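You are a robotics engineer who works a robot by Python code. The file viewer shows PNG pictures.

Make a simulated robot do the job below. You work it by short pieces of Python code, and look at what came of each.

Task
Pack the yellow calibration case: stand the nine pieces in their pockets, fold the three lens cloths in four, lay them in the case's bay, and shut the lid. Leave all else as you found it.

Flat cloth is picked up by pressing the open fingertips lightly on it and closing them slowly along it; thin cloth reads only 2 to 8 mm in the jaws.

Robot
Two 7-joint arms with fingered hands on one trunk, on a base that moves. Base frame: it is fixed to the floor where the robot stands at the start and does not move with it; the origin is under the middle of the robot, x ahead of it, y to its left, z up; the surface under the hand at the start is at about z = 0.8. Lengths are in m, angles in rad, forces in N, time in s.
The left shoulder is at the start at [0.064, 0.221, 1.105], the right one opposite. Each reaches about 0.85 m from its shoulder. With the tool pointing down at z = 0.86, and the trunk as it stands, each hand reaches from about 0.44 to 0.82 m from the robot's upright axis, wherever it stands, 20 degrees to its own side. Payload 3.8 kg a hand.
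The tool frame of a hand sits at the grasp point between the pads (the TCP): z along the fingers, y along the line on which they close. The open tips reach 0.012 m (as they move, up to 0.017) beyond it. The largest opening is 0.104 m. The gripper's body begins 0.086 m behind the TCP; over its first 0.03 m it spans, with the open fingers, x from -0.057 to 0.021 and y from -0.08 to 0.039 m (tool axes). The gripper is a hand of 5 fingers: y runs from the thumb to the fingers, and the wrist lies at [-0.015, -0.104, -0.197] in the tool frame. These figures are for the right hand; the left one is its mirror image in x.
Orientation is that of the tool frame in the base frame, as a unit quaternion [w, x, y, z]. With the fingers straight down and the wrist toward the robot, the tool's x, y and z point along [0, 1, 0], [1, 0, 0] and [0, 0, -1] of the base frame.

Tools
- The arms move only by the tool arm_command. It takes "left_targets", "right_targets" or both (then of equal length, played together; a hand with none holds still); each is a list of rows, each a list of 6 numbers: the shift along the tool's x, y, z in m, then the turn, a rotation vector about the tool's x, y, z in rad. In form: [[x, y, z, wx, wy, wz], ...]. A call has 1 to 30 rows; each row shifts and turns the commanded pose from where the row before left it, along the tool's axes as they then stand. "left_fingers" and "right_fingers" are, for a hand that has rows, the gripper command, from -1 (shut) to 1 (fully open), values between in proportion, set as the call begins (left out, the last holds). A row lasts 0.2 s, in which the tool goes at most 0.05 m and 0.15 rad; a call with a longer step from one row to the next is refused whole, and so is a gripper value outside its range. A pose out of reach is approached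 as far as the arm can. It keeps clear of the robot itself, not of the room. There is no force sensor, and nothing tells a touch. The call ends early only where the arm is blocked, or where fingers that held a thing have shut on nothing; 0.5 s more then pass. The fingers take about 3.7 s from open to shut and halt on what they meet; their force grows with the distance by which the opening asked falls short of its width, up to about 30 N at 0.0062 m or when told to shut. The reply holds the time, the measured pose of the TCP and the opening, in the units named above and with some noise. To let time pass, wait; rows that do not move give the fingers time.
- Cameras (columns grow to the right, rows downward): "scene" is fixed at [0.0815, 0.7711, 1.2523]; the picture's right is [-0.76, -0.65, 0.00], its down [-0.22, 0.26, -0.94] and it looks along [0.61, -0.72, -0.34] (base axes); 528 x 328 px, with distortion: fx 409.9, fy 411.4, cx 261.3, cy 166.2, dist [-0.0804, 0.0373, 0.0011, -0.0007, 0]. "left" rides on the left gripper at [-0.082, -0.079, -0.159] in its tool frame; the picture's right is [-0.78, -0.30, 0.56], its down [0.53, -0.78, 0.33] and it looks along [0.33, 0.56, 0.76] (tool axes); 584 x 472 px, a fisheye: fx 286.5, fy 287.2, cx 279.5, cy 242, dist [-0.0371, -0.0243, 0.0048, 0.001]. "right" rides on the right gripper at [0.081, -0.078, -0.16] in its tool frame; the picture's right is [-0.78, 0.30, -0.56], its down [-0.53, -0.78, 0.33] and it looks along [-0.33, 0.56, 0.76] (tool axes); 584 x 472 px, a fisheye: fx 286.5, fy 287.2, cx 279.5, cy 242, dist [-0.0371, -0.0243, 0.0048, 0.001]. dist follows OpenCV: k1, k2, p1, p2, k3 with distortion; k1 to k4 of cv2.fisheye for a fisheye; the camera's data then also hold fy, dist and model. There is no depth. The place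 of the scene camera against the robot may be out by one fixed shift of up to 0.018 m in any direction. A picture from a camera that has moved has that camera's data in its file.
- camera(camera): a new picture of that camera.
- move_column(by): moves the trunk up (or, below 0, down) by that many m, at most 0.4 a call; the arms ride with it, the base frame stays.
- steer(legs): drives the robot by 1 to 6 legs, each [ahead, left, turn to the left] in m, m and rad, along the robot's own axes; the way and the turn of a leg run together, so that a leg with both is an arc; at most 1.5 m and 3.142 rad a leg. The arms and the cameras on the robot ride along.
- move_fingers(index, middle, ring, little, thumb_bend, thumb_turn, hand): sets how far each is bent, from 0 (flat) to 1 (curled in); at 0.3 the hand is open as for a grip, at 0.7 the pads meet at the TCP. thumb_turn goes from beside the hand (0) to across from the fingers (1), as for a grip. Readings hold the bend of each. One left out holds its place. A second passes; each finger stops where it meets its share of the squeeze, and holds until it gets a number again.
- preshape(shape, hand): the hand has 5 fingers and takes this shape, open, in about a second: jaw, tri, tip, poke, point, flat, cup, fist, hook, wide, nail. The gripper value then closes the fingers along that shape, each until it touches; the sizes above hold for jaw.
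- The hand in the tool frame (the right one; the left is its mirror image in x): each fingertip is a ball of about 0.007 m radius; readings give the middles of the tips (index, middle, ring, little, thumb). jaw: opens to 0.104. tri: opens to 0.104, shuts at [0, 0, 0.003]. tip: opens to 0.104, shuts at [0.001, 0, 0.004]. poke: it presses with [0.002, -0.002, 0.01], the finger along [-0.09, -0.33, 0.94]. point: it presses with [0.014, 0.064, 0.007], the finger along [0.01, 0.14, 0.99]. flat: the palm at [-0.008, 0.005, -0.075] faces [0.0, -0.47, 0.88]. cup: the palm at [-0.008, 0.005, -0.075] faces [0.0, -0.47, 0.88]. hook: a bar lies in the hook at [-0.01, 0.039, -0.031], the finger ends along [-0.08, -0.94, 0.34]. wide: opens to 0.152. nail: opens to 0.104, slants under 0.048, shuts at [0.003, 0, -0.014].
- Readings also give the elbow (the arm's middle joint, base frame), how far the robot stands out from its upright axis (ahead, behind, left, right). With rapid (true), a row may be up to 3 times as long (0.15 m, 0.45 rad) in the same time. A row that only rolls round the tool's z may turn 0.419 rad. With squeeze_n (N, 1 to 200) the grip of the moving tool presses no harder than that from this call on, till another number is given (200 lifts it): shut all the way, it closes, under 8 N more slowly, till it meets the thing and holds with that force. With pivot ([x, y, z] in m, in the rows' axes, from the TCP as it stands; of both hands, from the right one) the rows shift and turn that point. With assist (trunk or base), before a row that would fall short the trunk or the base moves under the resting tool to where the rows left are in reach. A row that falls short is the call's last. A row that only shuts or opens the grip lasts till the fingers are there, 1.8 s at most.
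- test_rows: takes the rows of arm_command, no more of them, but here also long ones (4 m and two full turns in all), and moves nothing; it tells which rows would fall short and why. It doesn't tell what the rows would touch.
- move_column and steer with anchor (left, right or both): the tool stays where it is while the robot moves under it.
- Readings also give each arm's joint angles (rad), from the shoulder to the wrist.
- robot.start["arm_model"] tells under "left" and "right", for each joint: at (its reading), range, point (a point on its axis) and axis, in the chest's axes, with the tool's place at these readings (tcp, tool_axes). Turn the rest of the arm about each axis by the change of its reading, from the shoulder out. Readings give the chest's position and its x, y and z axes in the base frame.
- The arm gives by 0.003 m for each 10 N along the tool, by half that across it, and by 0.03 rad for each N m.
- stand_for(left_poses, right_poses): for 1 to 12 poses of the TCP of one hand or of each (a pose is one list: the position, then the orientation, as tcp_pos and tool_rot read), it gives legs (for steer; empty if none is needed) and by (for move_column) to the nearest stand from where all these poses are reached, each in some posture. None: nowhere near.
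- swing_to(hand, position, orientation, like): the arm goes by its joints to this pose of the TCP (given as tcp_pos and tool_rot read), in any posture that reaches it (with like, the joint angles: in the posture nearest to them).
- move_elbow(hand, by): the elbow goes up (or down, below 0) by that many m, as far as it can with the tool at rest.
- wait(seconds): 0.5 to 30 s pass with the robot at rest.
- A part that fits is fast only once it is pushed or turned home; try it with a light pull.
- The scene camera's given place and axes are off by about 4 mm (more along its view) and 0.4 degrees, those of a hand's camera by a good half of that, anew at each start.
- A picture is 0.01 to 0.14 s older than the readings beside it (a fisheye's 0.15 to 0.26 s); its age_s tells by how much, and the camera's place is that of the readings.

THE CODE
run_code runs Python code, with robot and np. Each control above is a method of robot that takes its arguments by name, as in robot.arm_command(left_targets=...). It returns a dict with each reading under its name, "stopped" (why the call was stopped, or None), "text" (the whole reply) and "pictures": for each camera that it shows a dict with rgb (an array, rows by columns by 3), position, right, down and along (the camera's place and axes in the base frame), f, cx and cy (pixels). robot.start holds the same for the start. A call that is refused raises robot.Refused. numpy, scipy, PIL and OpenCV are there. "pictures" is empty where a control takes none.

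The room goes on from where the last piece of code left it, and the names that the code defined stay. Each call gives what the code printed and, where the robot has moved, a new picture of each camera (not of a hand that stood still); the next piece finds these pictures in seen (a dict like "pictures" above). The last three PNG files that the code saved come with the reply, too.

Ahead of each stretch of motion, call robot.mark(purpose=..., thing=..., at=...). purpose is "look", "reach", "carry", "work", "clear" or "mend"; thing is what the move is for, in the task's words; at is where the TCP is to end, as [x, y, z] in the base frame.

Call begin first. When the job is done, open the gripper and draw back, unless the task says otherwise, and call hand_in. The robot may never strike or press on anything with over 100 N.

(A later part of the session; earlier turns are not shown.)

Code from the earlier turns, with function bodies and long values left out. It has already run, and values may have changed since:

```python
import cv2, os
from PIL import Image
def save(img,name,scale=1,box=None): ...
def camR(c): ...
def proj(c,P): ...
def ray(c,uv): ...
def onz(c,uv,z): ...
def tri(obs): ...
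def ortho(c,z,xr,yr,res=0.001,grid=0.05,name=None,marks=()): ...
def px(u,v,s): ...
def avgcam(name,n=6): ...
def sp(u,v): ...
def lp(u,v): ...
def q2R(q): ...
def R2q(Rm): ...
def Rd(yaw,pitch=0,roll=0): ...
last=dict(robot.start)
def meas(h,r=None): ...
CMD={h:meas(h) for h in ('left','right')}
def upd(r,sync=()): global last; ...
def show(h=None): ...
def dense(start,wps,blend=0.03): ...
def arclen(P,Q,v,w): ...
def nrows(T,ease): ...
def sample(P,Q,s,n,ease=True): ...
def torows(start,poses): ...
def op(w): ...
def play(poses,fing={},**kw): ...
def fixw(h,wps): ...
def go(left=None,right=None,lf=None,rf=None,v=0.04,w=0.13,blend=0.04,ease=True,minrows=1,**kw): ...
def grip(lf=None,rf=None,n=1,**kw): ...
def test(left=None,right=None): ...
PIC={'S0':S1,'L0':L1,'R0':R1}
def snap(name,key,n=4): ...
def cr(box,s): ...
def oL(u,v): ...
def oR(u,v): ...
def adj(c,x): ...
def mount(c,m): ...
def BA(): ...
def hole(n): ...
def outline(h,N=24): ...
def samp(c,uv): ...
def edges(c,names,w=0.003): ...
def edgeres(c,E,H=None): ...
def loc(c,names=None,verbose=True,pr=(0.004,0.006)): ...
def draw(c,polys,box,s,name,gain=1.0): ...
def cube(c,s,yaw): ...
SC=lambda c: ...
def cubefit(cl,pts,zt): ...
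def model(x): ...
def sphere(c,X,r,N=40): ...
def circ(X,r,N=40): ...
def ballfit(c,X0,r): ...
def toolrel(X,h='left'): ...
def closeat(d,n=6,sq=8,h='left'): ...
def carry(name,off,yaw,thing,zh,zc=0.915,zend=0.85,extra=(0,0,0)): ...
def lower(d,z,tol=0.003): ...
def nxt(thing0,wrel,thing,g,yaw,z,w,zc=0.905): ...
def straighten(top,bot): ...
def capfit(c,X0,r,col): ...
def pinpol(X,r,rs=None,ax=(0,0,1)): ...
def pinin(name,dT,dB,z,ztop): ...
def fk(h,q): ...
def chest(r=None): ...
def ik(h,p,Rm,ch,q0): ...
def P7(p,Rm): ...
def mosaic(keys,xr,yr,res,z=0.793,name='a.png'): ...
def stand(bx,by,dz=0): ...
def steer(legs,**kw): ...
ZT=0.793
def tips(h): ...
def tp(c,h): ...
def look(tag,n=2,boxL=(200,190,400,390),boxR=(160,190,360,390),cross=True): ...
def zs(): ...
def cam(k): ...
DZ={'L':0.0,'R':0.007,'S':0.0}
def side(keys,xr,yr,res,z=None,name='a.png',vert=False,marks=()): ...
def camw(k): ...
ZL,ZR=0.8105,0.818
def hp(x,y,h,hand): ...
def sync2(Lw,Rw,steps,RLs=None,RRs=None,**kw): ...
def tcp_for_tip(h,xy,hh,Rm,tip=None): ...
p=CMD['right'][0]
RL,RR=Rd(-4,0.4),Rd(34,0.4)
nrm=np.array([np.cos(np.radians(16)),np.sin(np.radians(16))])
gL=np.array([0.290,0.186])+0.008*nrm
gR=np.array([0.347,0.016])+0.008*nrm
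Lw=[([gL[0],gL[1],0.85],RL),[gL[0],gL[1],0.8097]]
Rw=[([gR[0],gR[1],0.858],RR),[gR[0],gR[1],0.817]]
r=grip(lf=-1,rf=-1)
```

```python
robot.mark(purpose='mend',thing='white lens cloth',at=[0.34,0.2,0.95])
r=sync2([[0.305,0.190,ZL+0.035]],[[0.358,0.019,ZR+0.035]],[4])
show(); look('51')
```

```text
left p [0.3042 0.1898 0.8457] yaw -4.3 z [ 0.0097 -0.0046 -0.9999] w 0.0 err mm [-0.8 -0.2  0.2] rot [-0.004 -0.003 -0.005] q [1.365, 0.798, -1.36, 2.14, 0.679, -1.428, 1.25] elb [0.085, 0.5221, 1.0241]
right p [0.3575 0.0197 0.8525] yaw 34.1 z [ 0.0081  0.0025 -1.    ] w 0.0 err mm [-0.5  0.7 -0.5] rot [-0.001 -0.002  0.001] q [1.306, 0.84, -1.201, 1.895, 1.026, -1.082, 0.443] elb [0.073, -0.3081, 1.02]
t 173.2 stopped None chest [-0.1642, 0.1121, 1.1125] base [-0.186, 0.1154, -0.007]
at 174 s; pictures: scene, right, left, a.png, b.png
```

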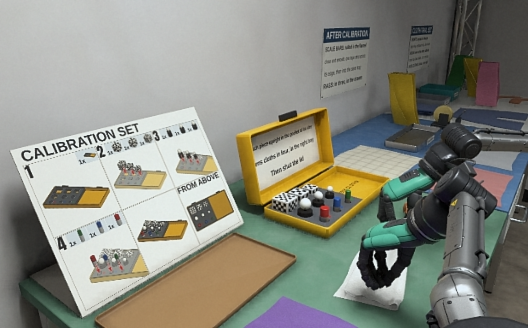

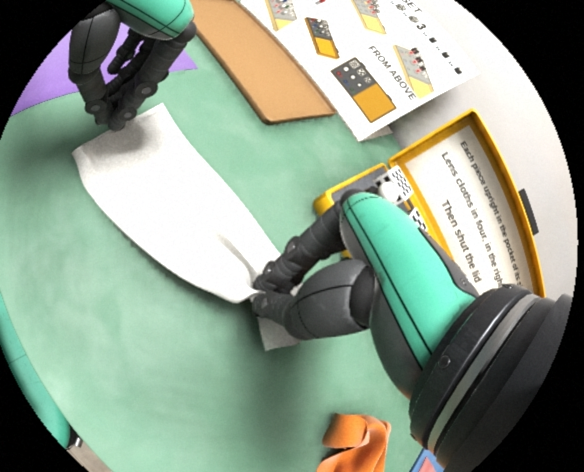

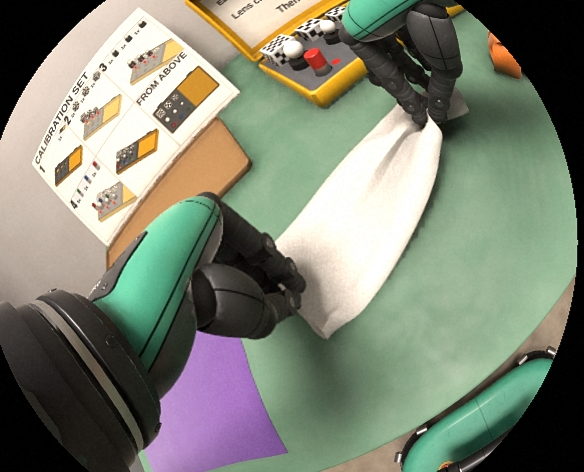

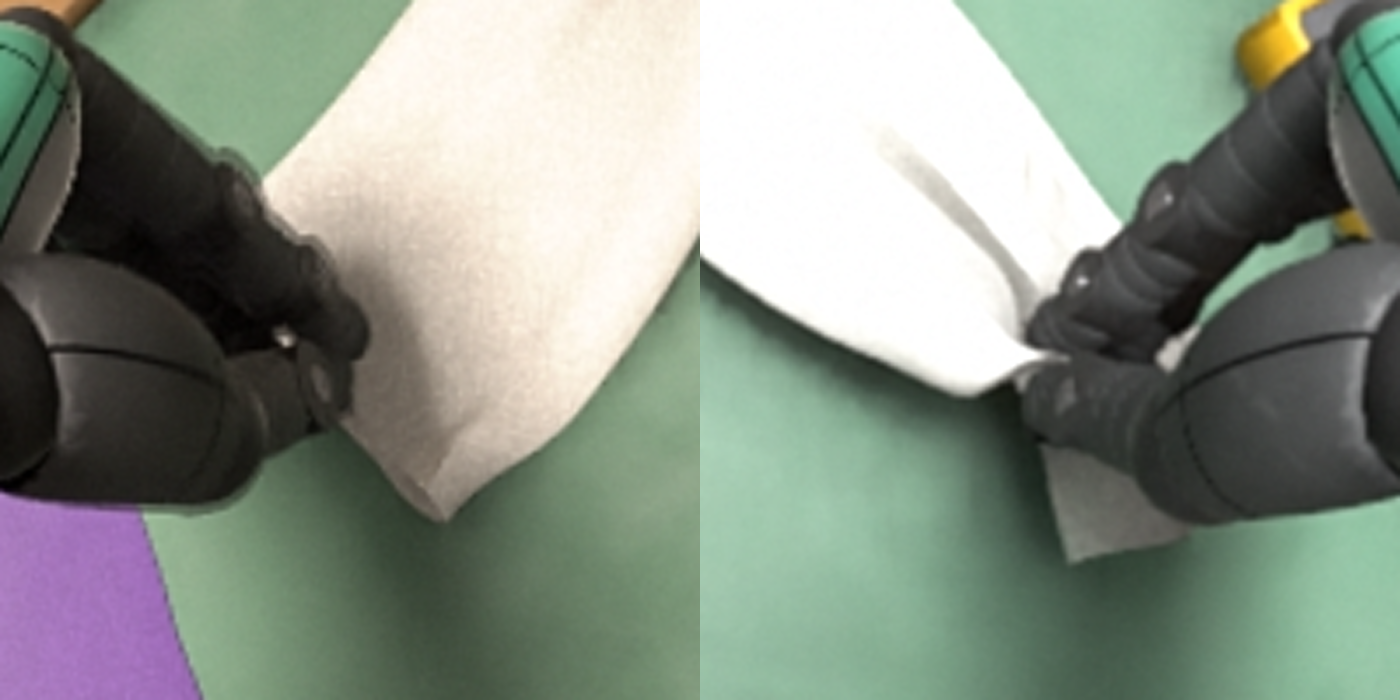

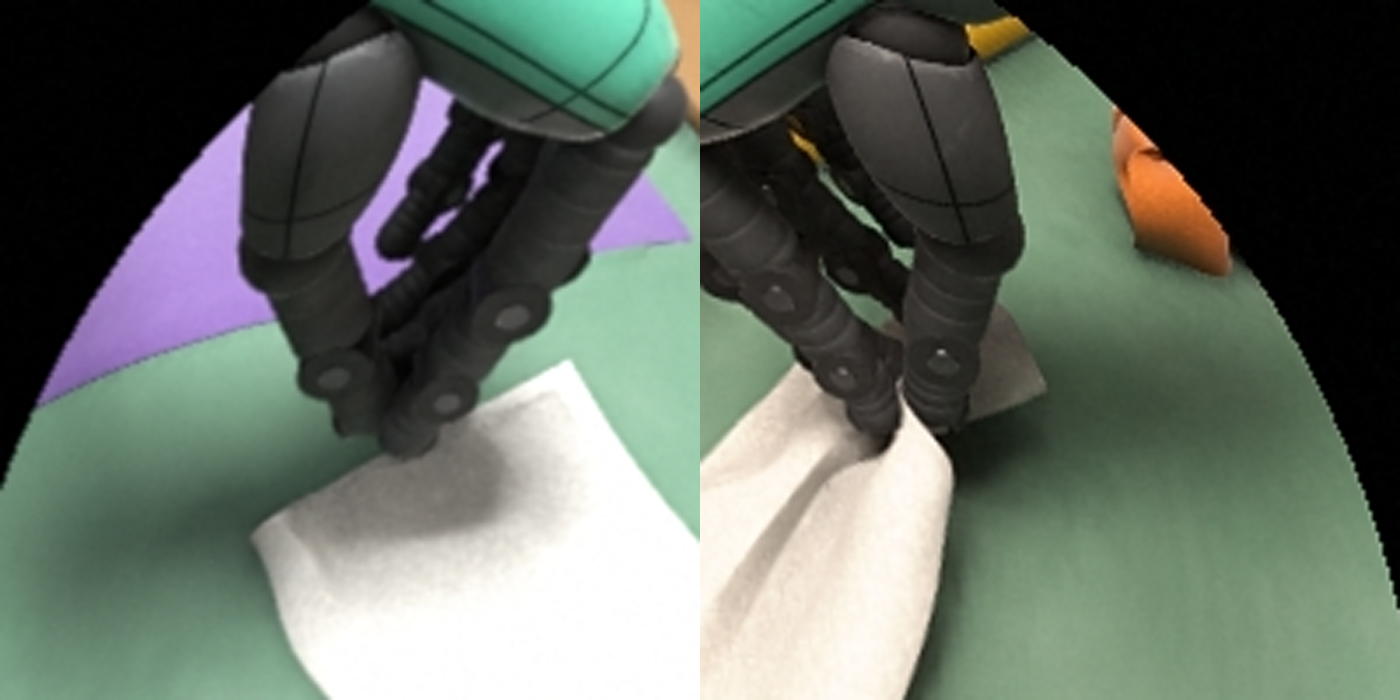

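```python
side(['L51','R51'],(0.22,0.44),(-0.06,0.28),0.0005,z=0.798,name='c.png')
```

```text
at 174 s; pictures: c.png
```

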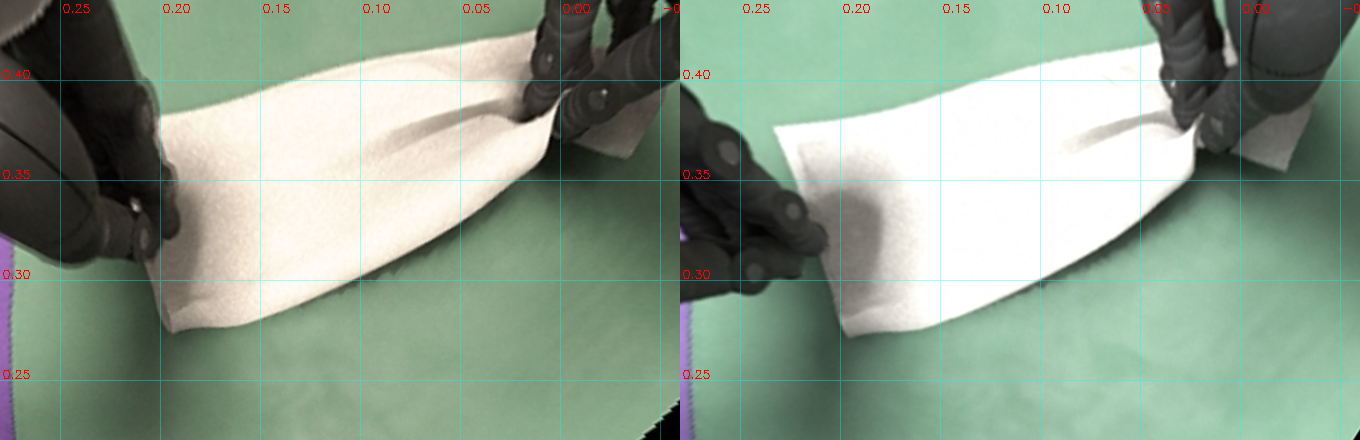

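```python
RL,RR=Rd(-6,2.0),Rd(42,0)
gL=np.array([0.279,0.175])+0.024*RL[:2,1]
pr=CMD['right'][0]
r=sync2([[gL[0],gL[1],0.835],[gL[0],gL[1],0.816],[gL[0],gL[1],0.8098]],[pr,pr,pr],[5,3,2],RLs=[RL]*3,RRs=[RR]*3,lf=op(0.034))
show(); look('52'); import shutil; shutil.copy('b.png','c.png')
r=grip(lf=-1); show('left'); print(r['left_fingertips'])
look('53')
```

```text
left p [0.3026 0.1721 0.8113] yaw -6.0 z [ 0.0364 -0.0076 -0.9993] w 0.0344 err mm [-0.3 -0.4  1.5] rot [-0.004 -0.002 -0.   ] q [1.316, 0.752, -1.433, 2.105, 0.559, -1.365, 1.288] elb [0.087, 0.5109, 1.0099]
right p [0.3577 0.0192 0.8522] yaw 42.0 z [ 0.0026  0.001  -1.    ] w 0.0 err mm [-0.3  0.2 -0.8] rot [ 0.001 -0.003 -0.   ] q [1.309, 0.84, -1.194, 1.848, 1.15, -1.045, 0.234] elb [0.0728, -0.3078, 1.022]
t 176.4 stopped None chest [-0.1651, 0.1118, 1.1134] base [-0.186, 0.1154, -0.007]
left p [0.3024 0.1724 0.8107] yaw -6.0 z [ 0.0379 -0.0062 -0.9993] w 0.0 err mm [-0.5 -0.1  0.9] rot [-0.003 -0.003 -0.   ] q [1.314, 0.754, -1.433, 2.105, 0.555, -1.365, 1.29] elb [0.087, 0.5109, 1.0099]
t 178.7 stopped None chest [-0.1649, 0.1119, 1.1133] base [-0.186, 0.1154, -0.007]
[[-0.0068, 0.0034, 0.004], [0.0108, -0.0031, 0.0011], [0.0282, 0.0001, -0.0006], [0.0419, 0.0012, -0.0127], [0.0011, 0.0001, 0.0006]]
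at 179 s; pictures: scene, right, left, c.png, a.png, b.png
```

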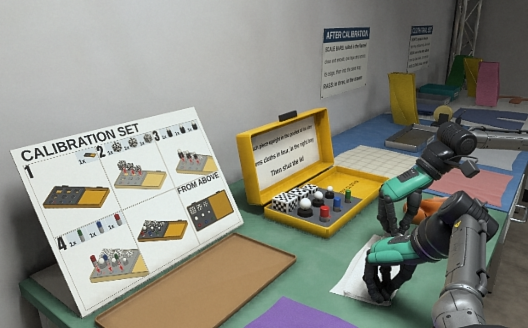

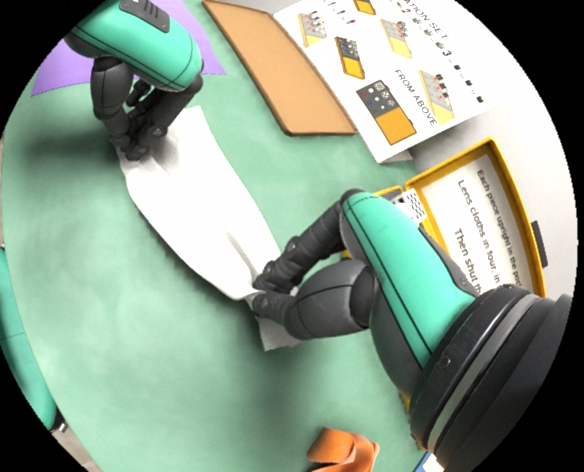

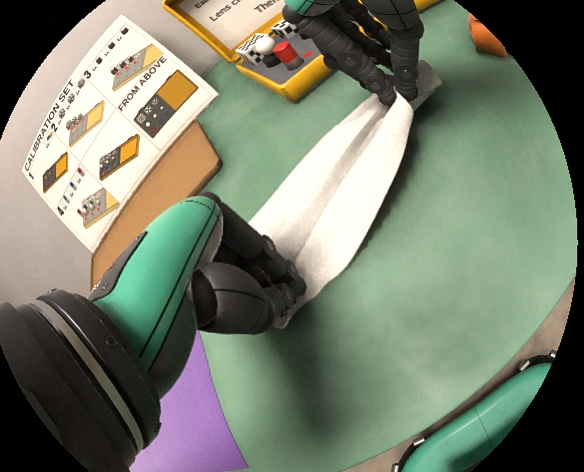

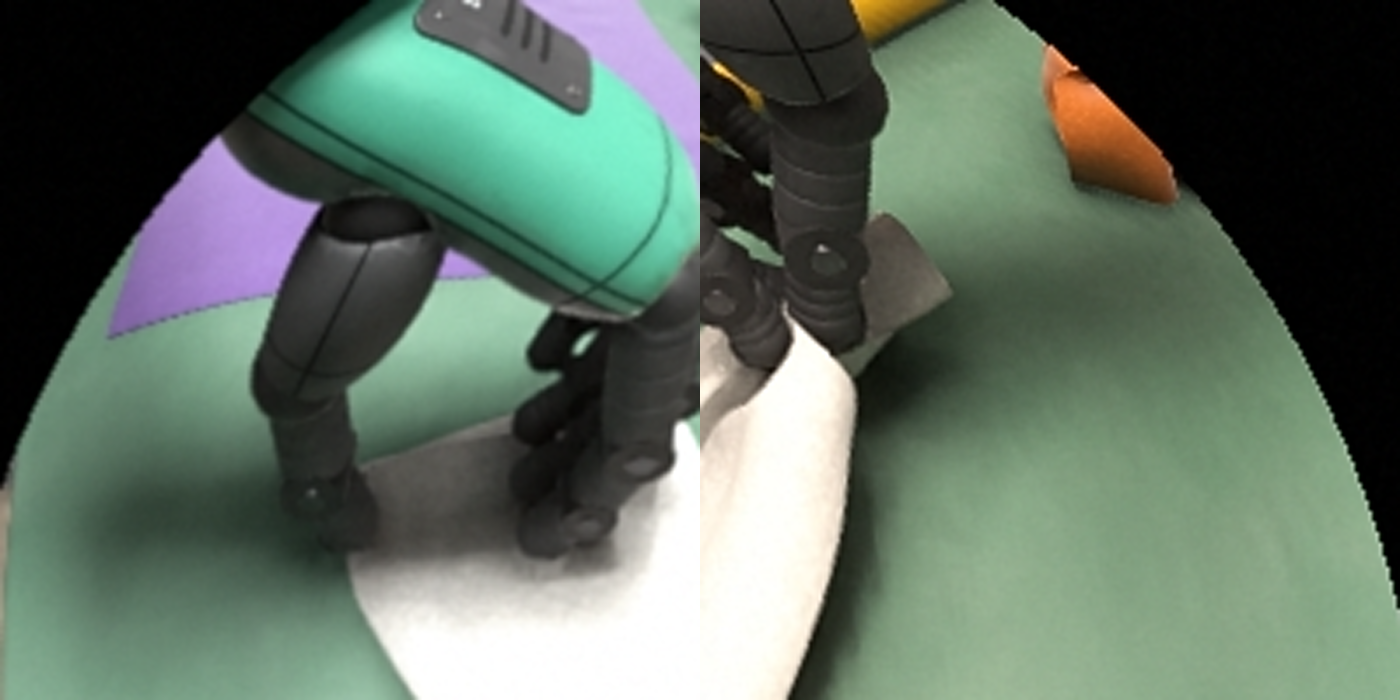

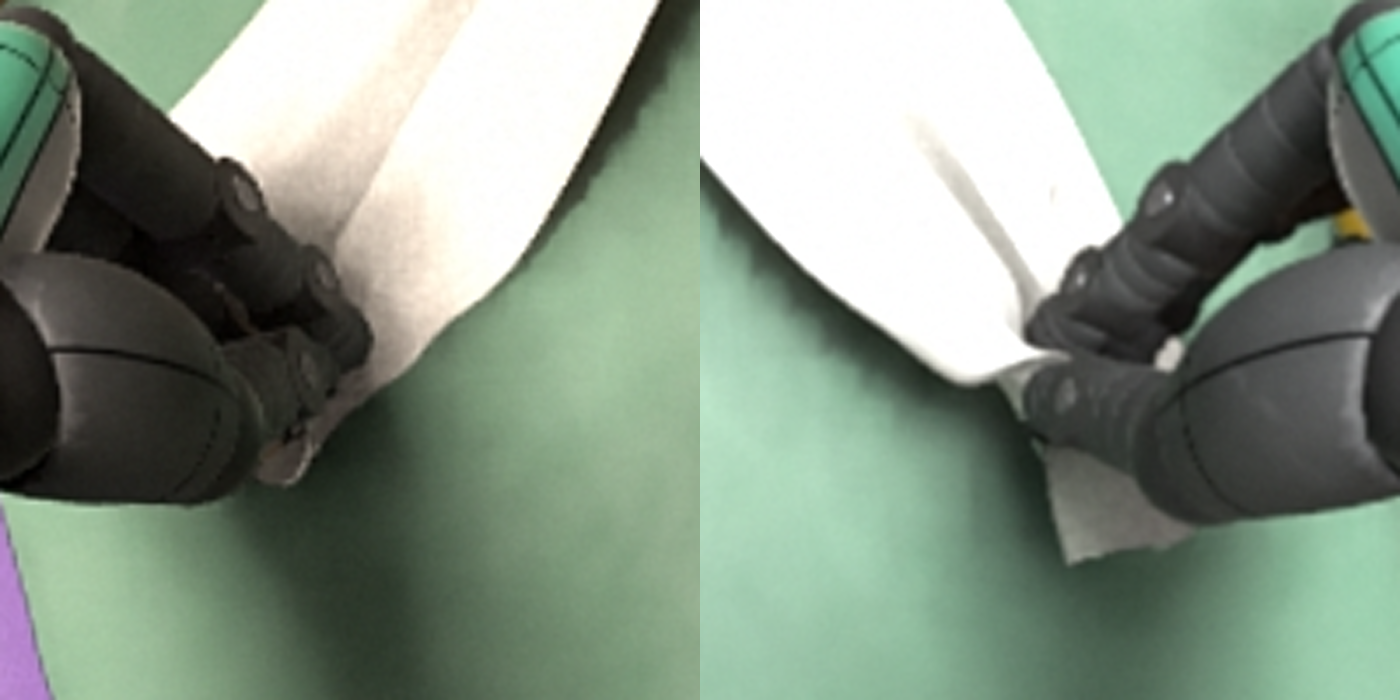

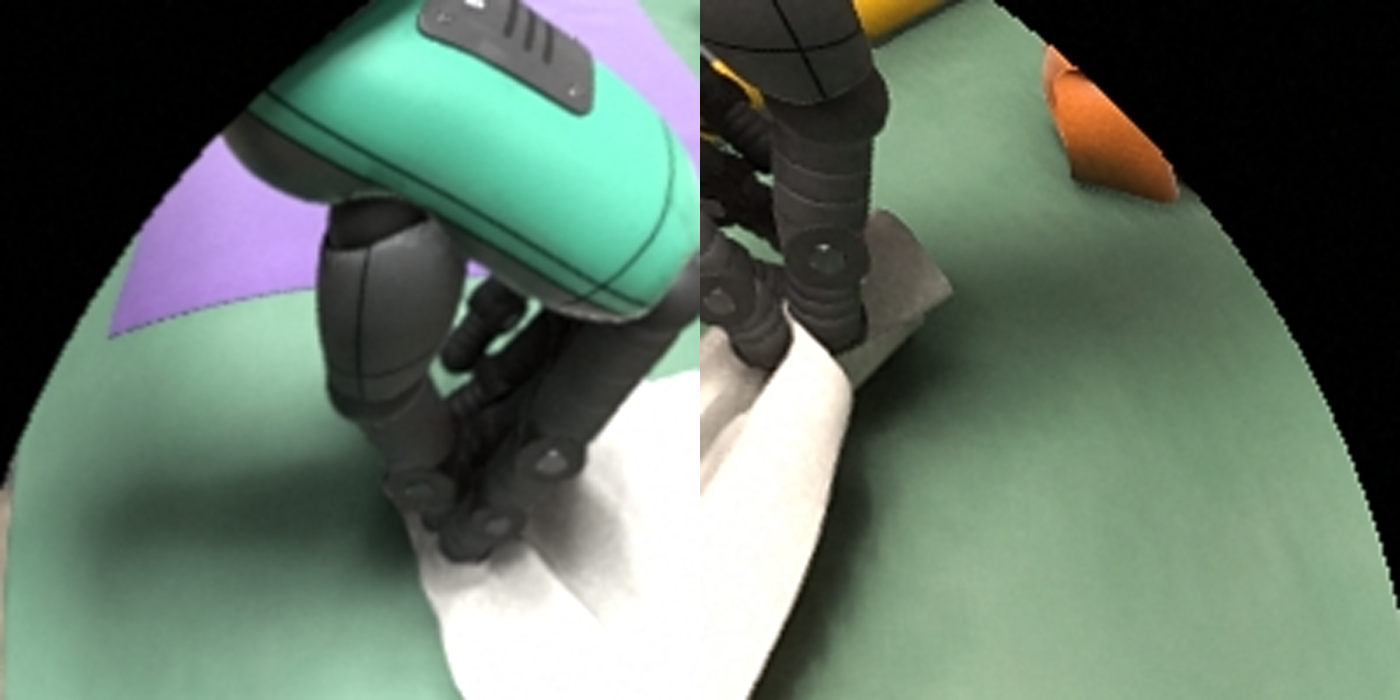

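```python
r=sync2([[0.312,0.176,ZL+0.04]],[[0.358,0.018,ZR+0.05]],[4],RLs=[Rd(-6)])
show(); look('54')
```

```text
left p [0.3115 0.176  0.8508] yaw -5.9 z [-0.0003 -0.0056 -1.    ] w 0.0 err mm [-0.5  0.   0.3] rot [-0.006  0.     0.001] q [1.379, 0.749, -1.354, 2.091, 0.707, -1.422, 1.215] elb [0.0942, 0.5109, 1.0249]
right p [0.3577 0.0184 0.8672] yaw 42.0 z [ 0.0026  0.001  -1.    ] w 0.0 err mm [-0.3  0.4 -0.8] rot [ 0.001 -0.003 -0.   ] q [1.328, 0.843, -1.176, 1.859, 1.173, -1.075, 0.234] elb [0.0741, -0.309, 1.0269]
t 180.0 stopped None chest [-0.1646, 0.1119, 1.1133] base [-0.186, 0.1154, -0.007]
at 180 s; pictures: scene, right, left, a.png, b.png
```

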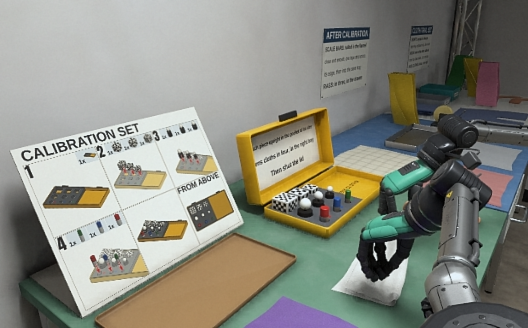

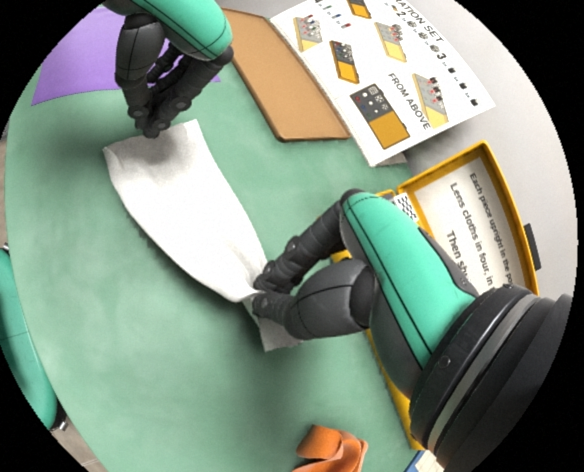

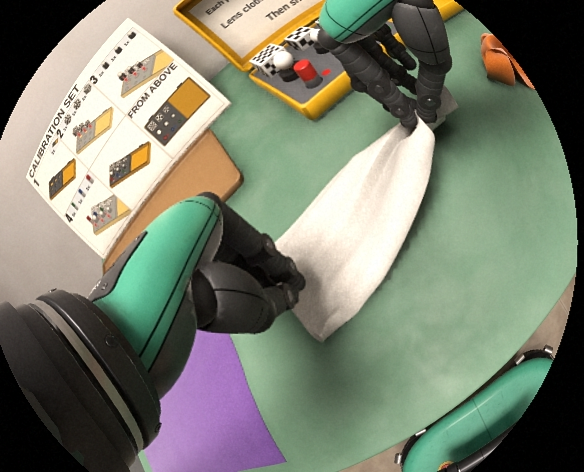

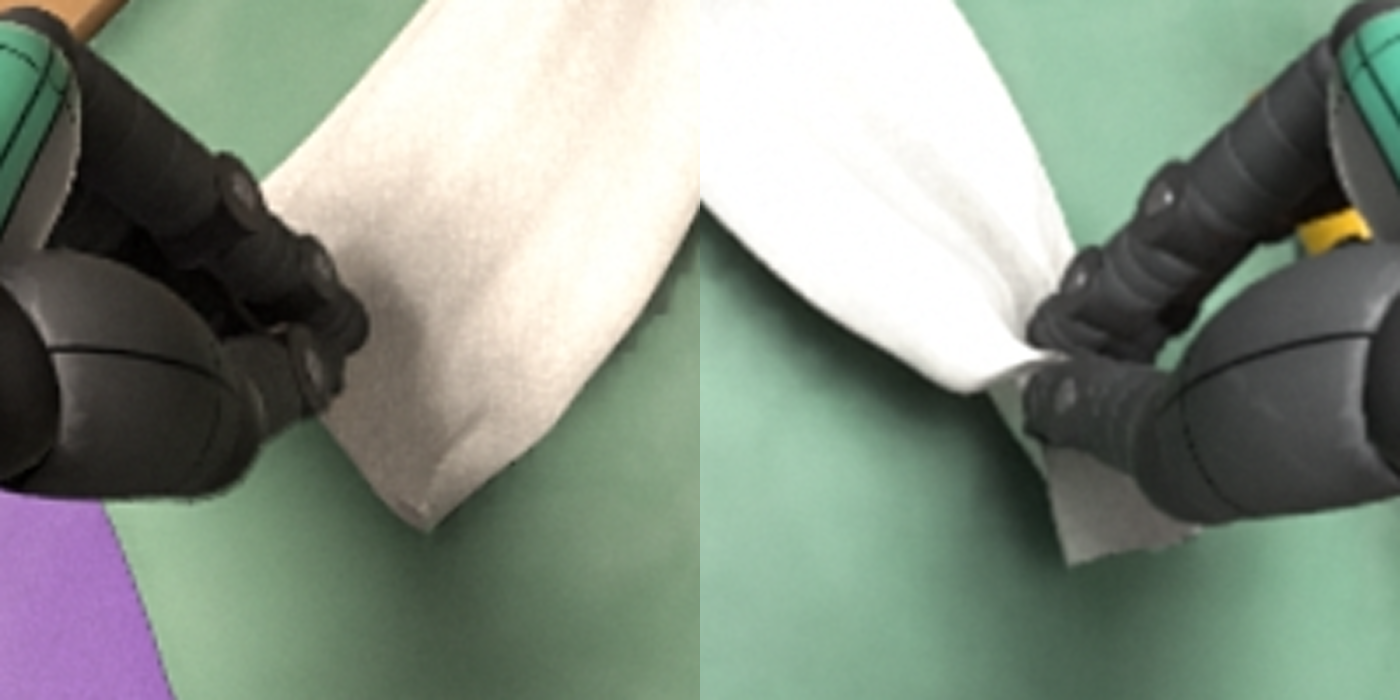

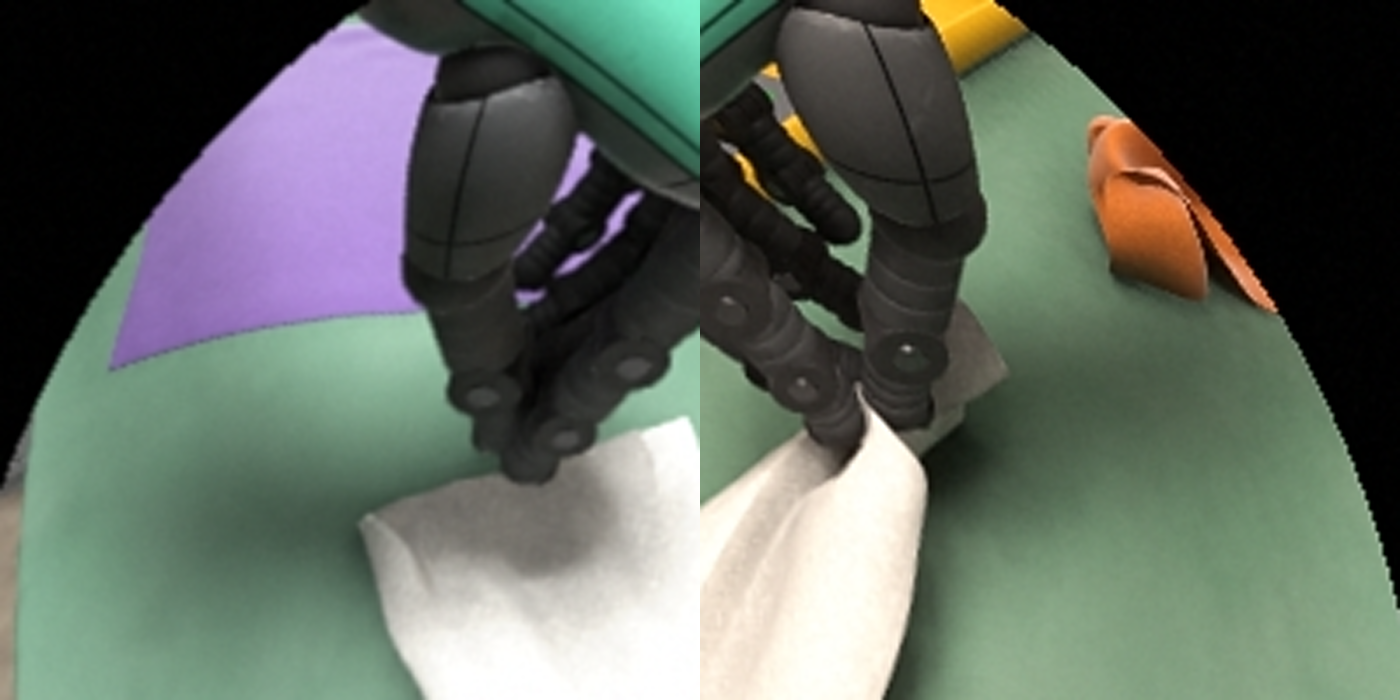

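```python
snap('scene','S54',4); save(PIC['S54']['rgb'],'b.png',9,(320,200,450,315))
save(PIC['L54']['rgb'],'a.png',5,(260,70,480,350)); save(PIC['R54']['rgb'],'c.png',5,(90,110,330,370),)
```

```text
at 180 s; pictures: b.png, a.png, c.png
```

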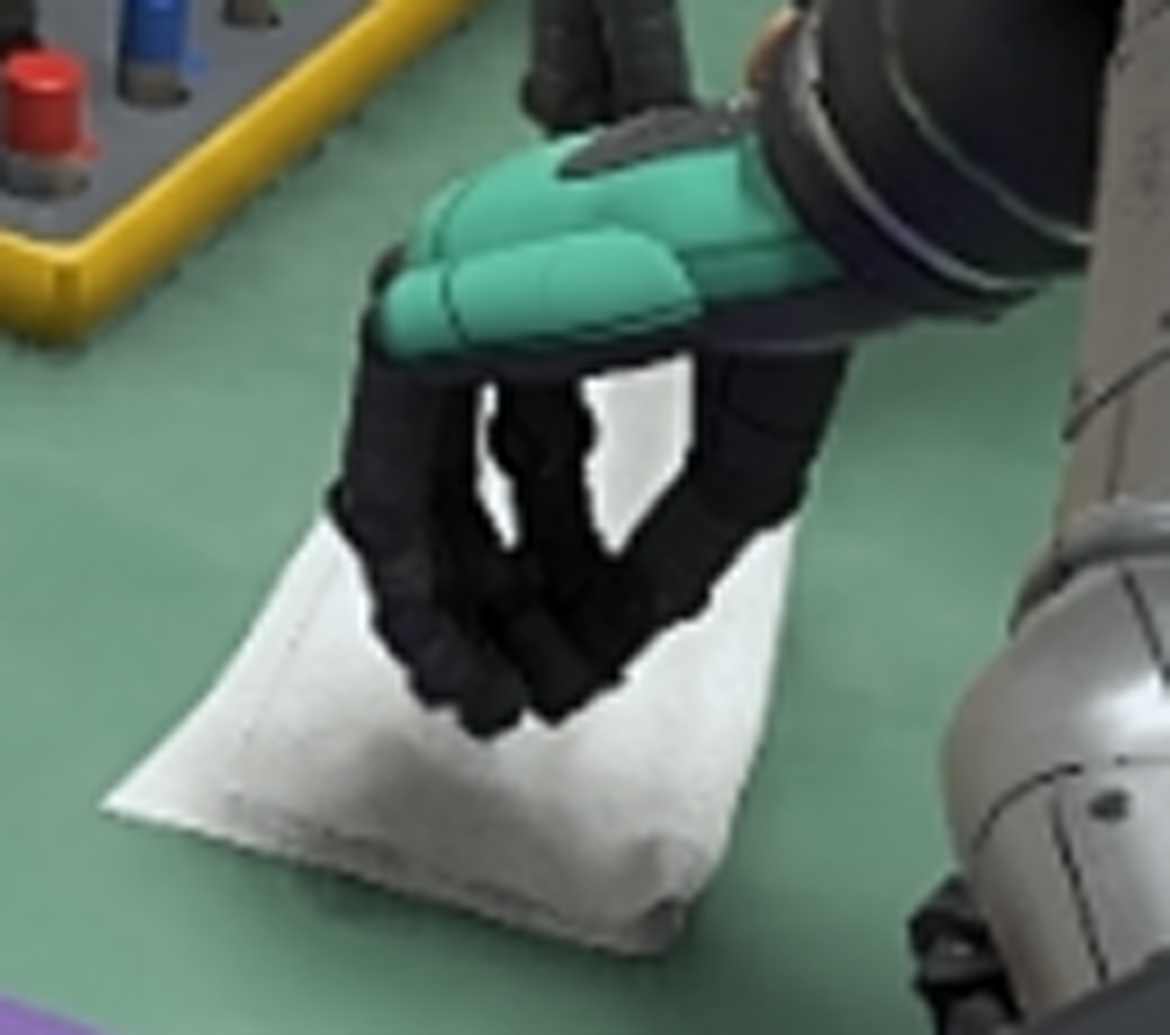

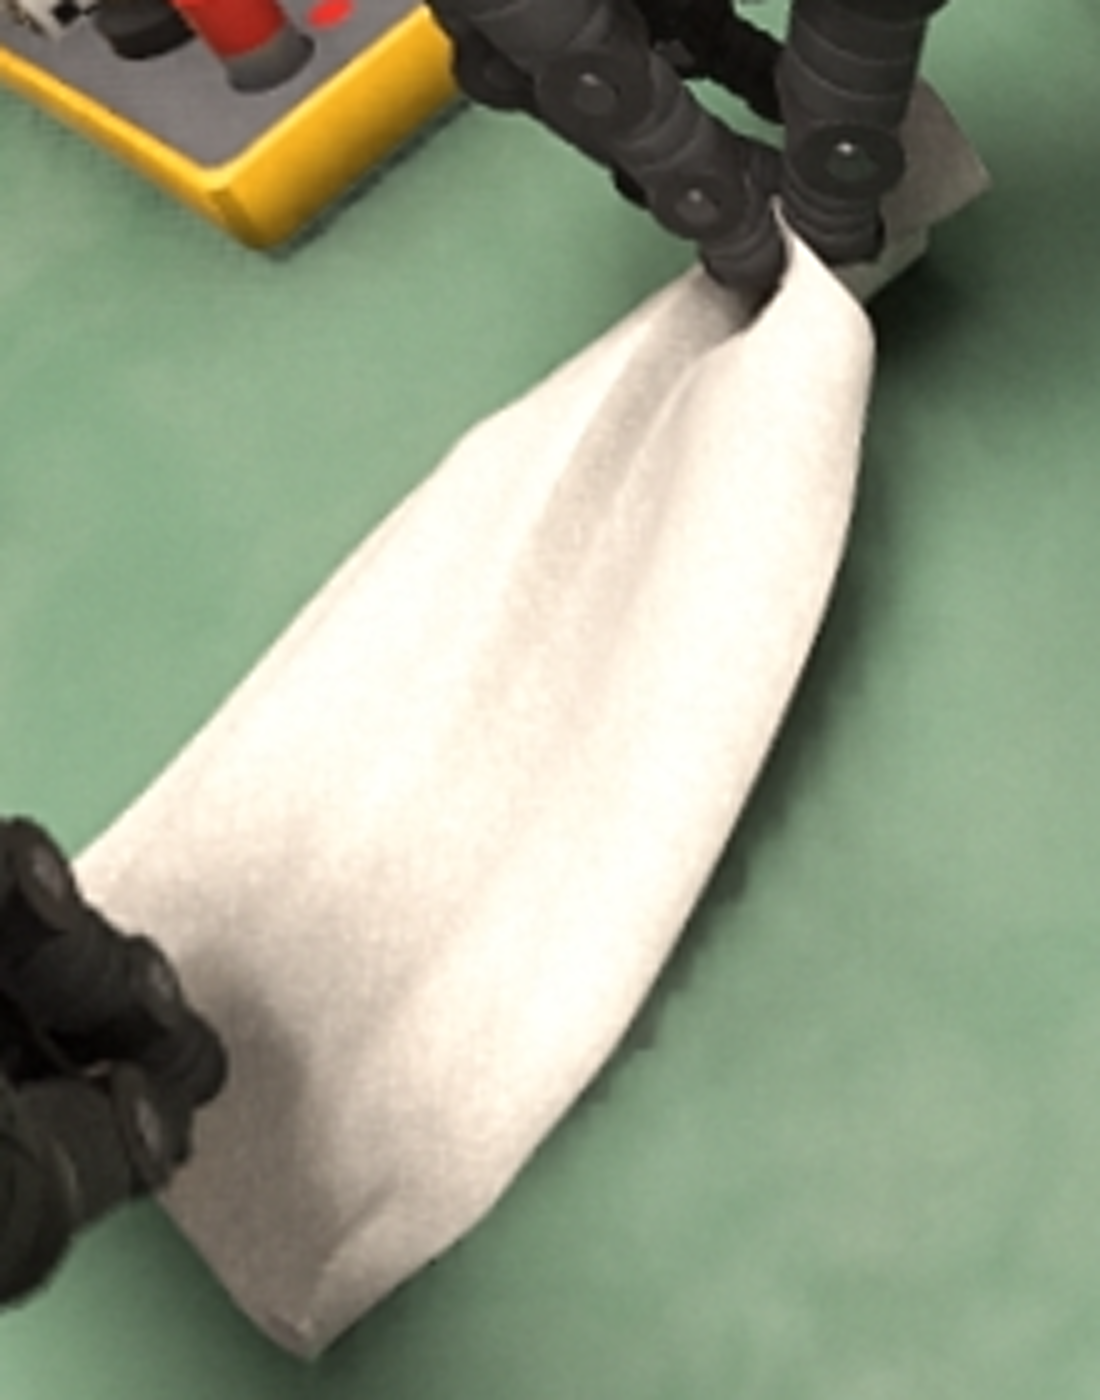

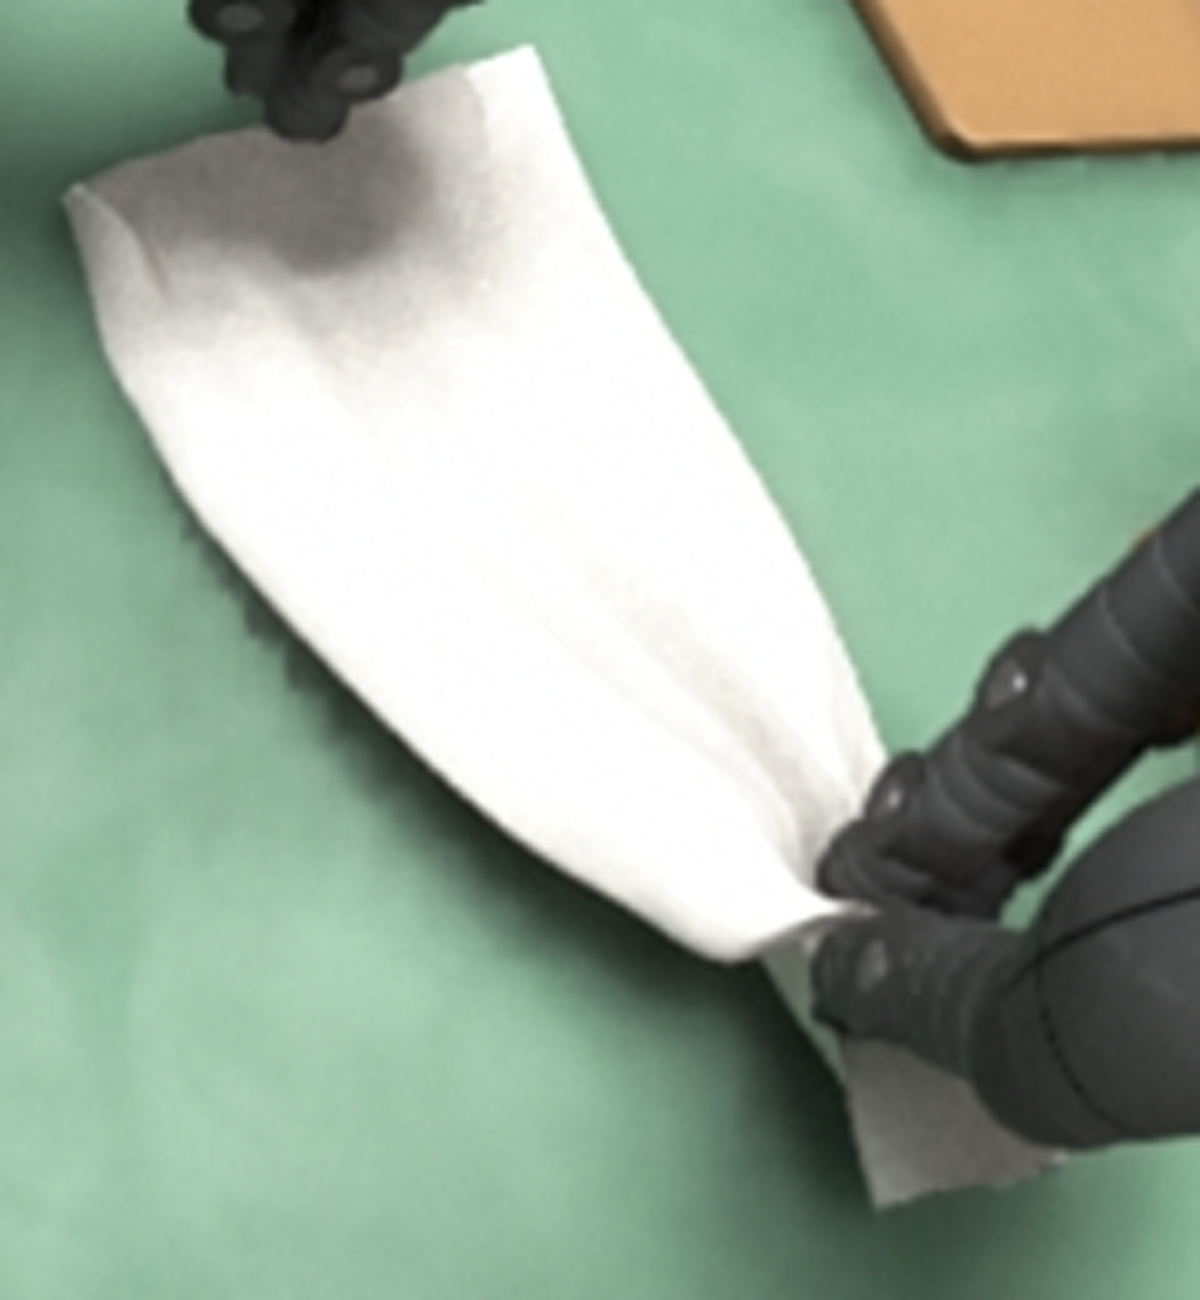

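```python
show()
```

```text
left p [0.3115 0.176  0.8508] yaw -5.9 z [-0.0003 -0.0056 -1.    ] w 0.0 err mm [-0.5  0.   0.3] rot [-0.006  0.     0.001] q [1.379, 0.749, -1.354, 2.091, 0.707, -1.422, 1.215] elb [0.0942, 0.5109, 1.0249]
right p [0.3577 0.0184 0.8672] yaw 42.0 z [ 0.0026  0.001  -1.    ] w 0.0 err mm [-0.3  0.4 -0.8] rot [ 0.001 -0.003 -0.   ] q [1.328, 0.843, -1.176, 1.859, 1.173, -1.075, 0.234] elb [0.0741, -0.309, 1.0269]
t 180.0 stopped None chest [-0.1646, 0.1119, 1.1133] base [-0.186, 0.1154, -0.007]
at 180 s; pictures: none, as the robot has not moved
```

```python
snap('scene','S60',4); snap('left','L60',2); snap('right','R60',2)
save(PIC['S60']['rgb'],'a.png',2.5)
Image.fromarray(np.hstack([cv2.resize(PIC['L60']['rgb'],None,fx=1.5,fy=1.5,interpolation=cv2.INTER_CUBIC),cv2.resize(PIC['R60']['rgb'],None,fx=1.5,fy=1.5,interpolation=cv2.INTER_CUBIC)])).save('b.png')
```

```text
at 180 s; pictures: a.png, b.png
```

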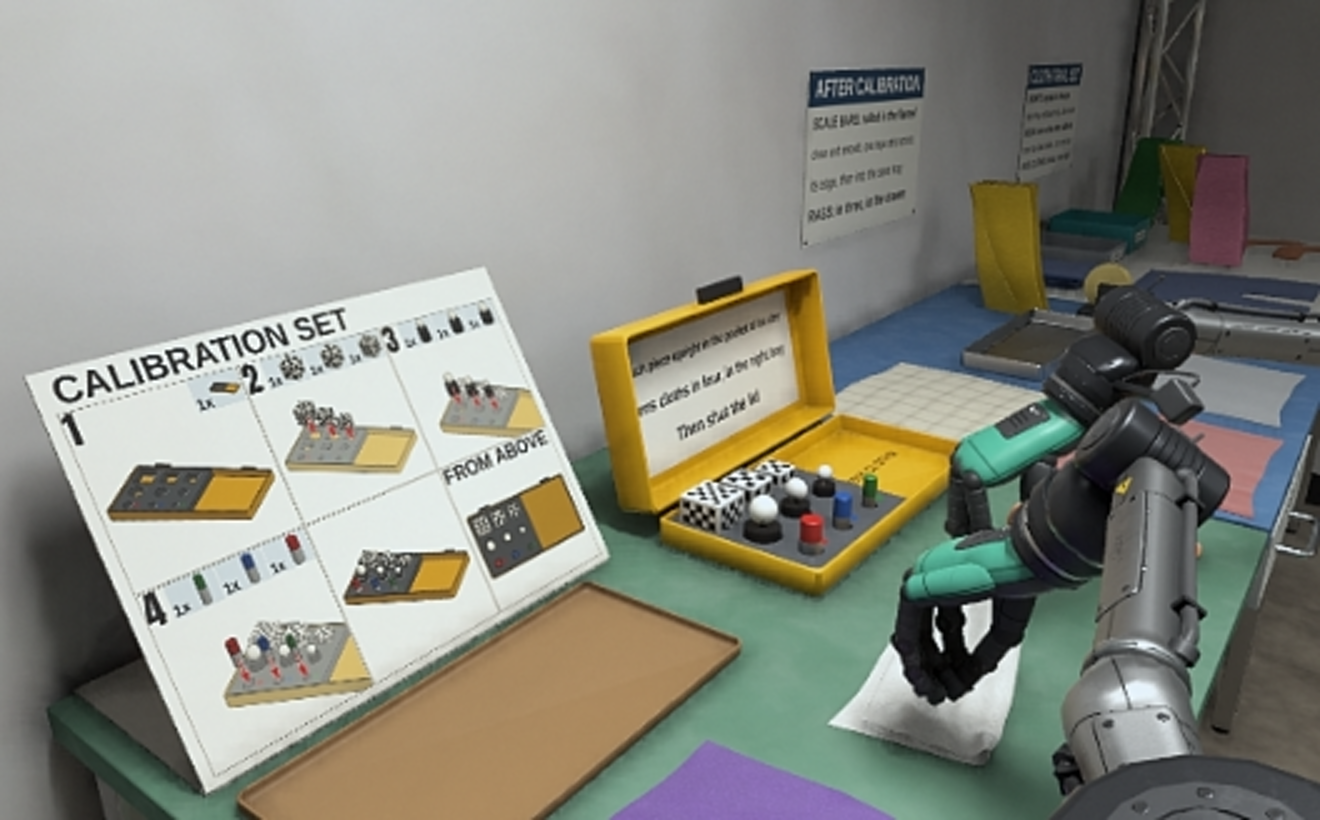

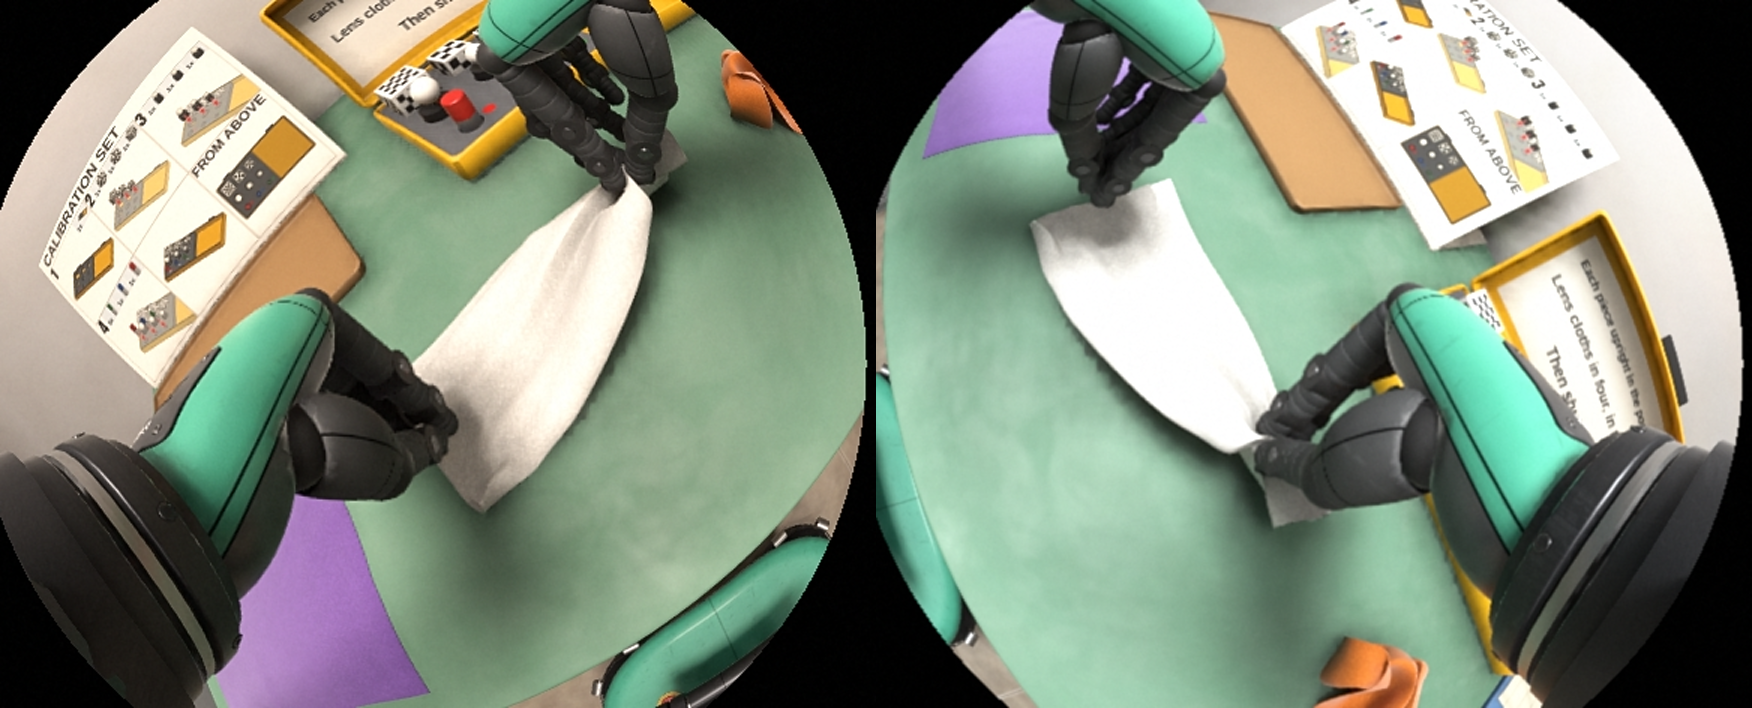

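```python
f=lambda im,b,s: cv2.resize(im[b[1]:b[3],b[0]:b[2]],None,fx=s,fy=s,interpolation=cv2.INTER_CUBIC)
Image.fromarray(f(PIC['L60']['rgb'],(250,60,490,360),4)).save('a.png')
Image.fromarray(f(PIC['R60']['rgb'],(80,100,340,370),4)).save('b.png')
print(ZT,DZ)
```

```text
0.793 {'L': 0.0, 'R': 0.007, 'S': 0.0}
at 180 s; pictures: a.png, b.png
```

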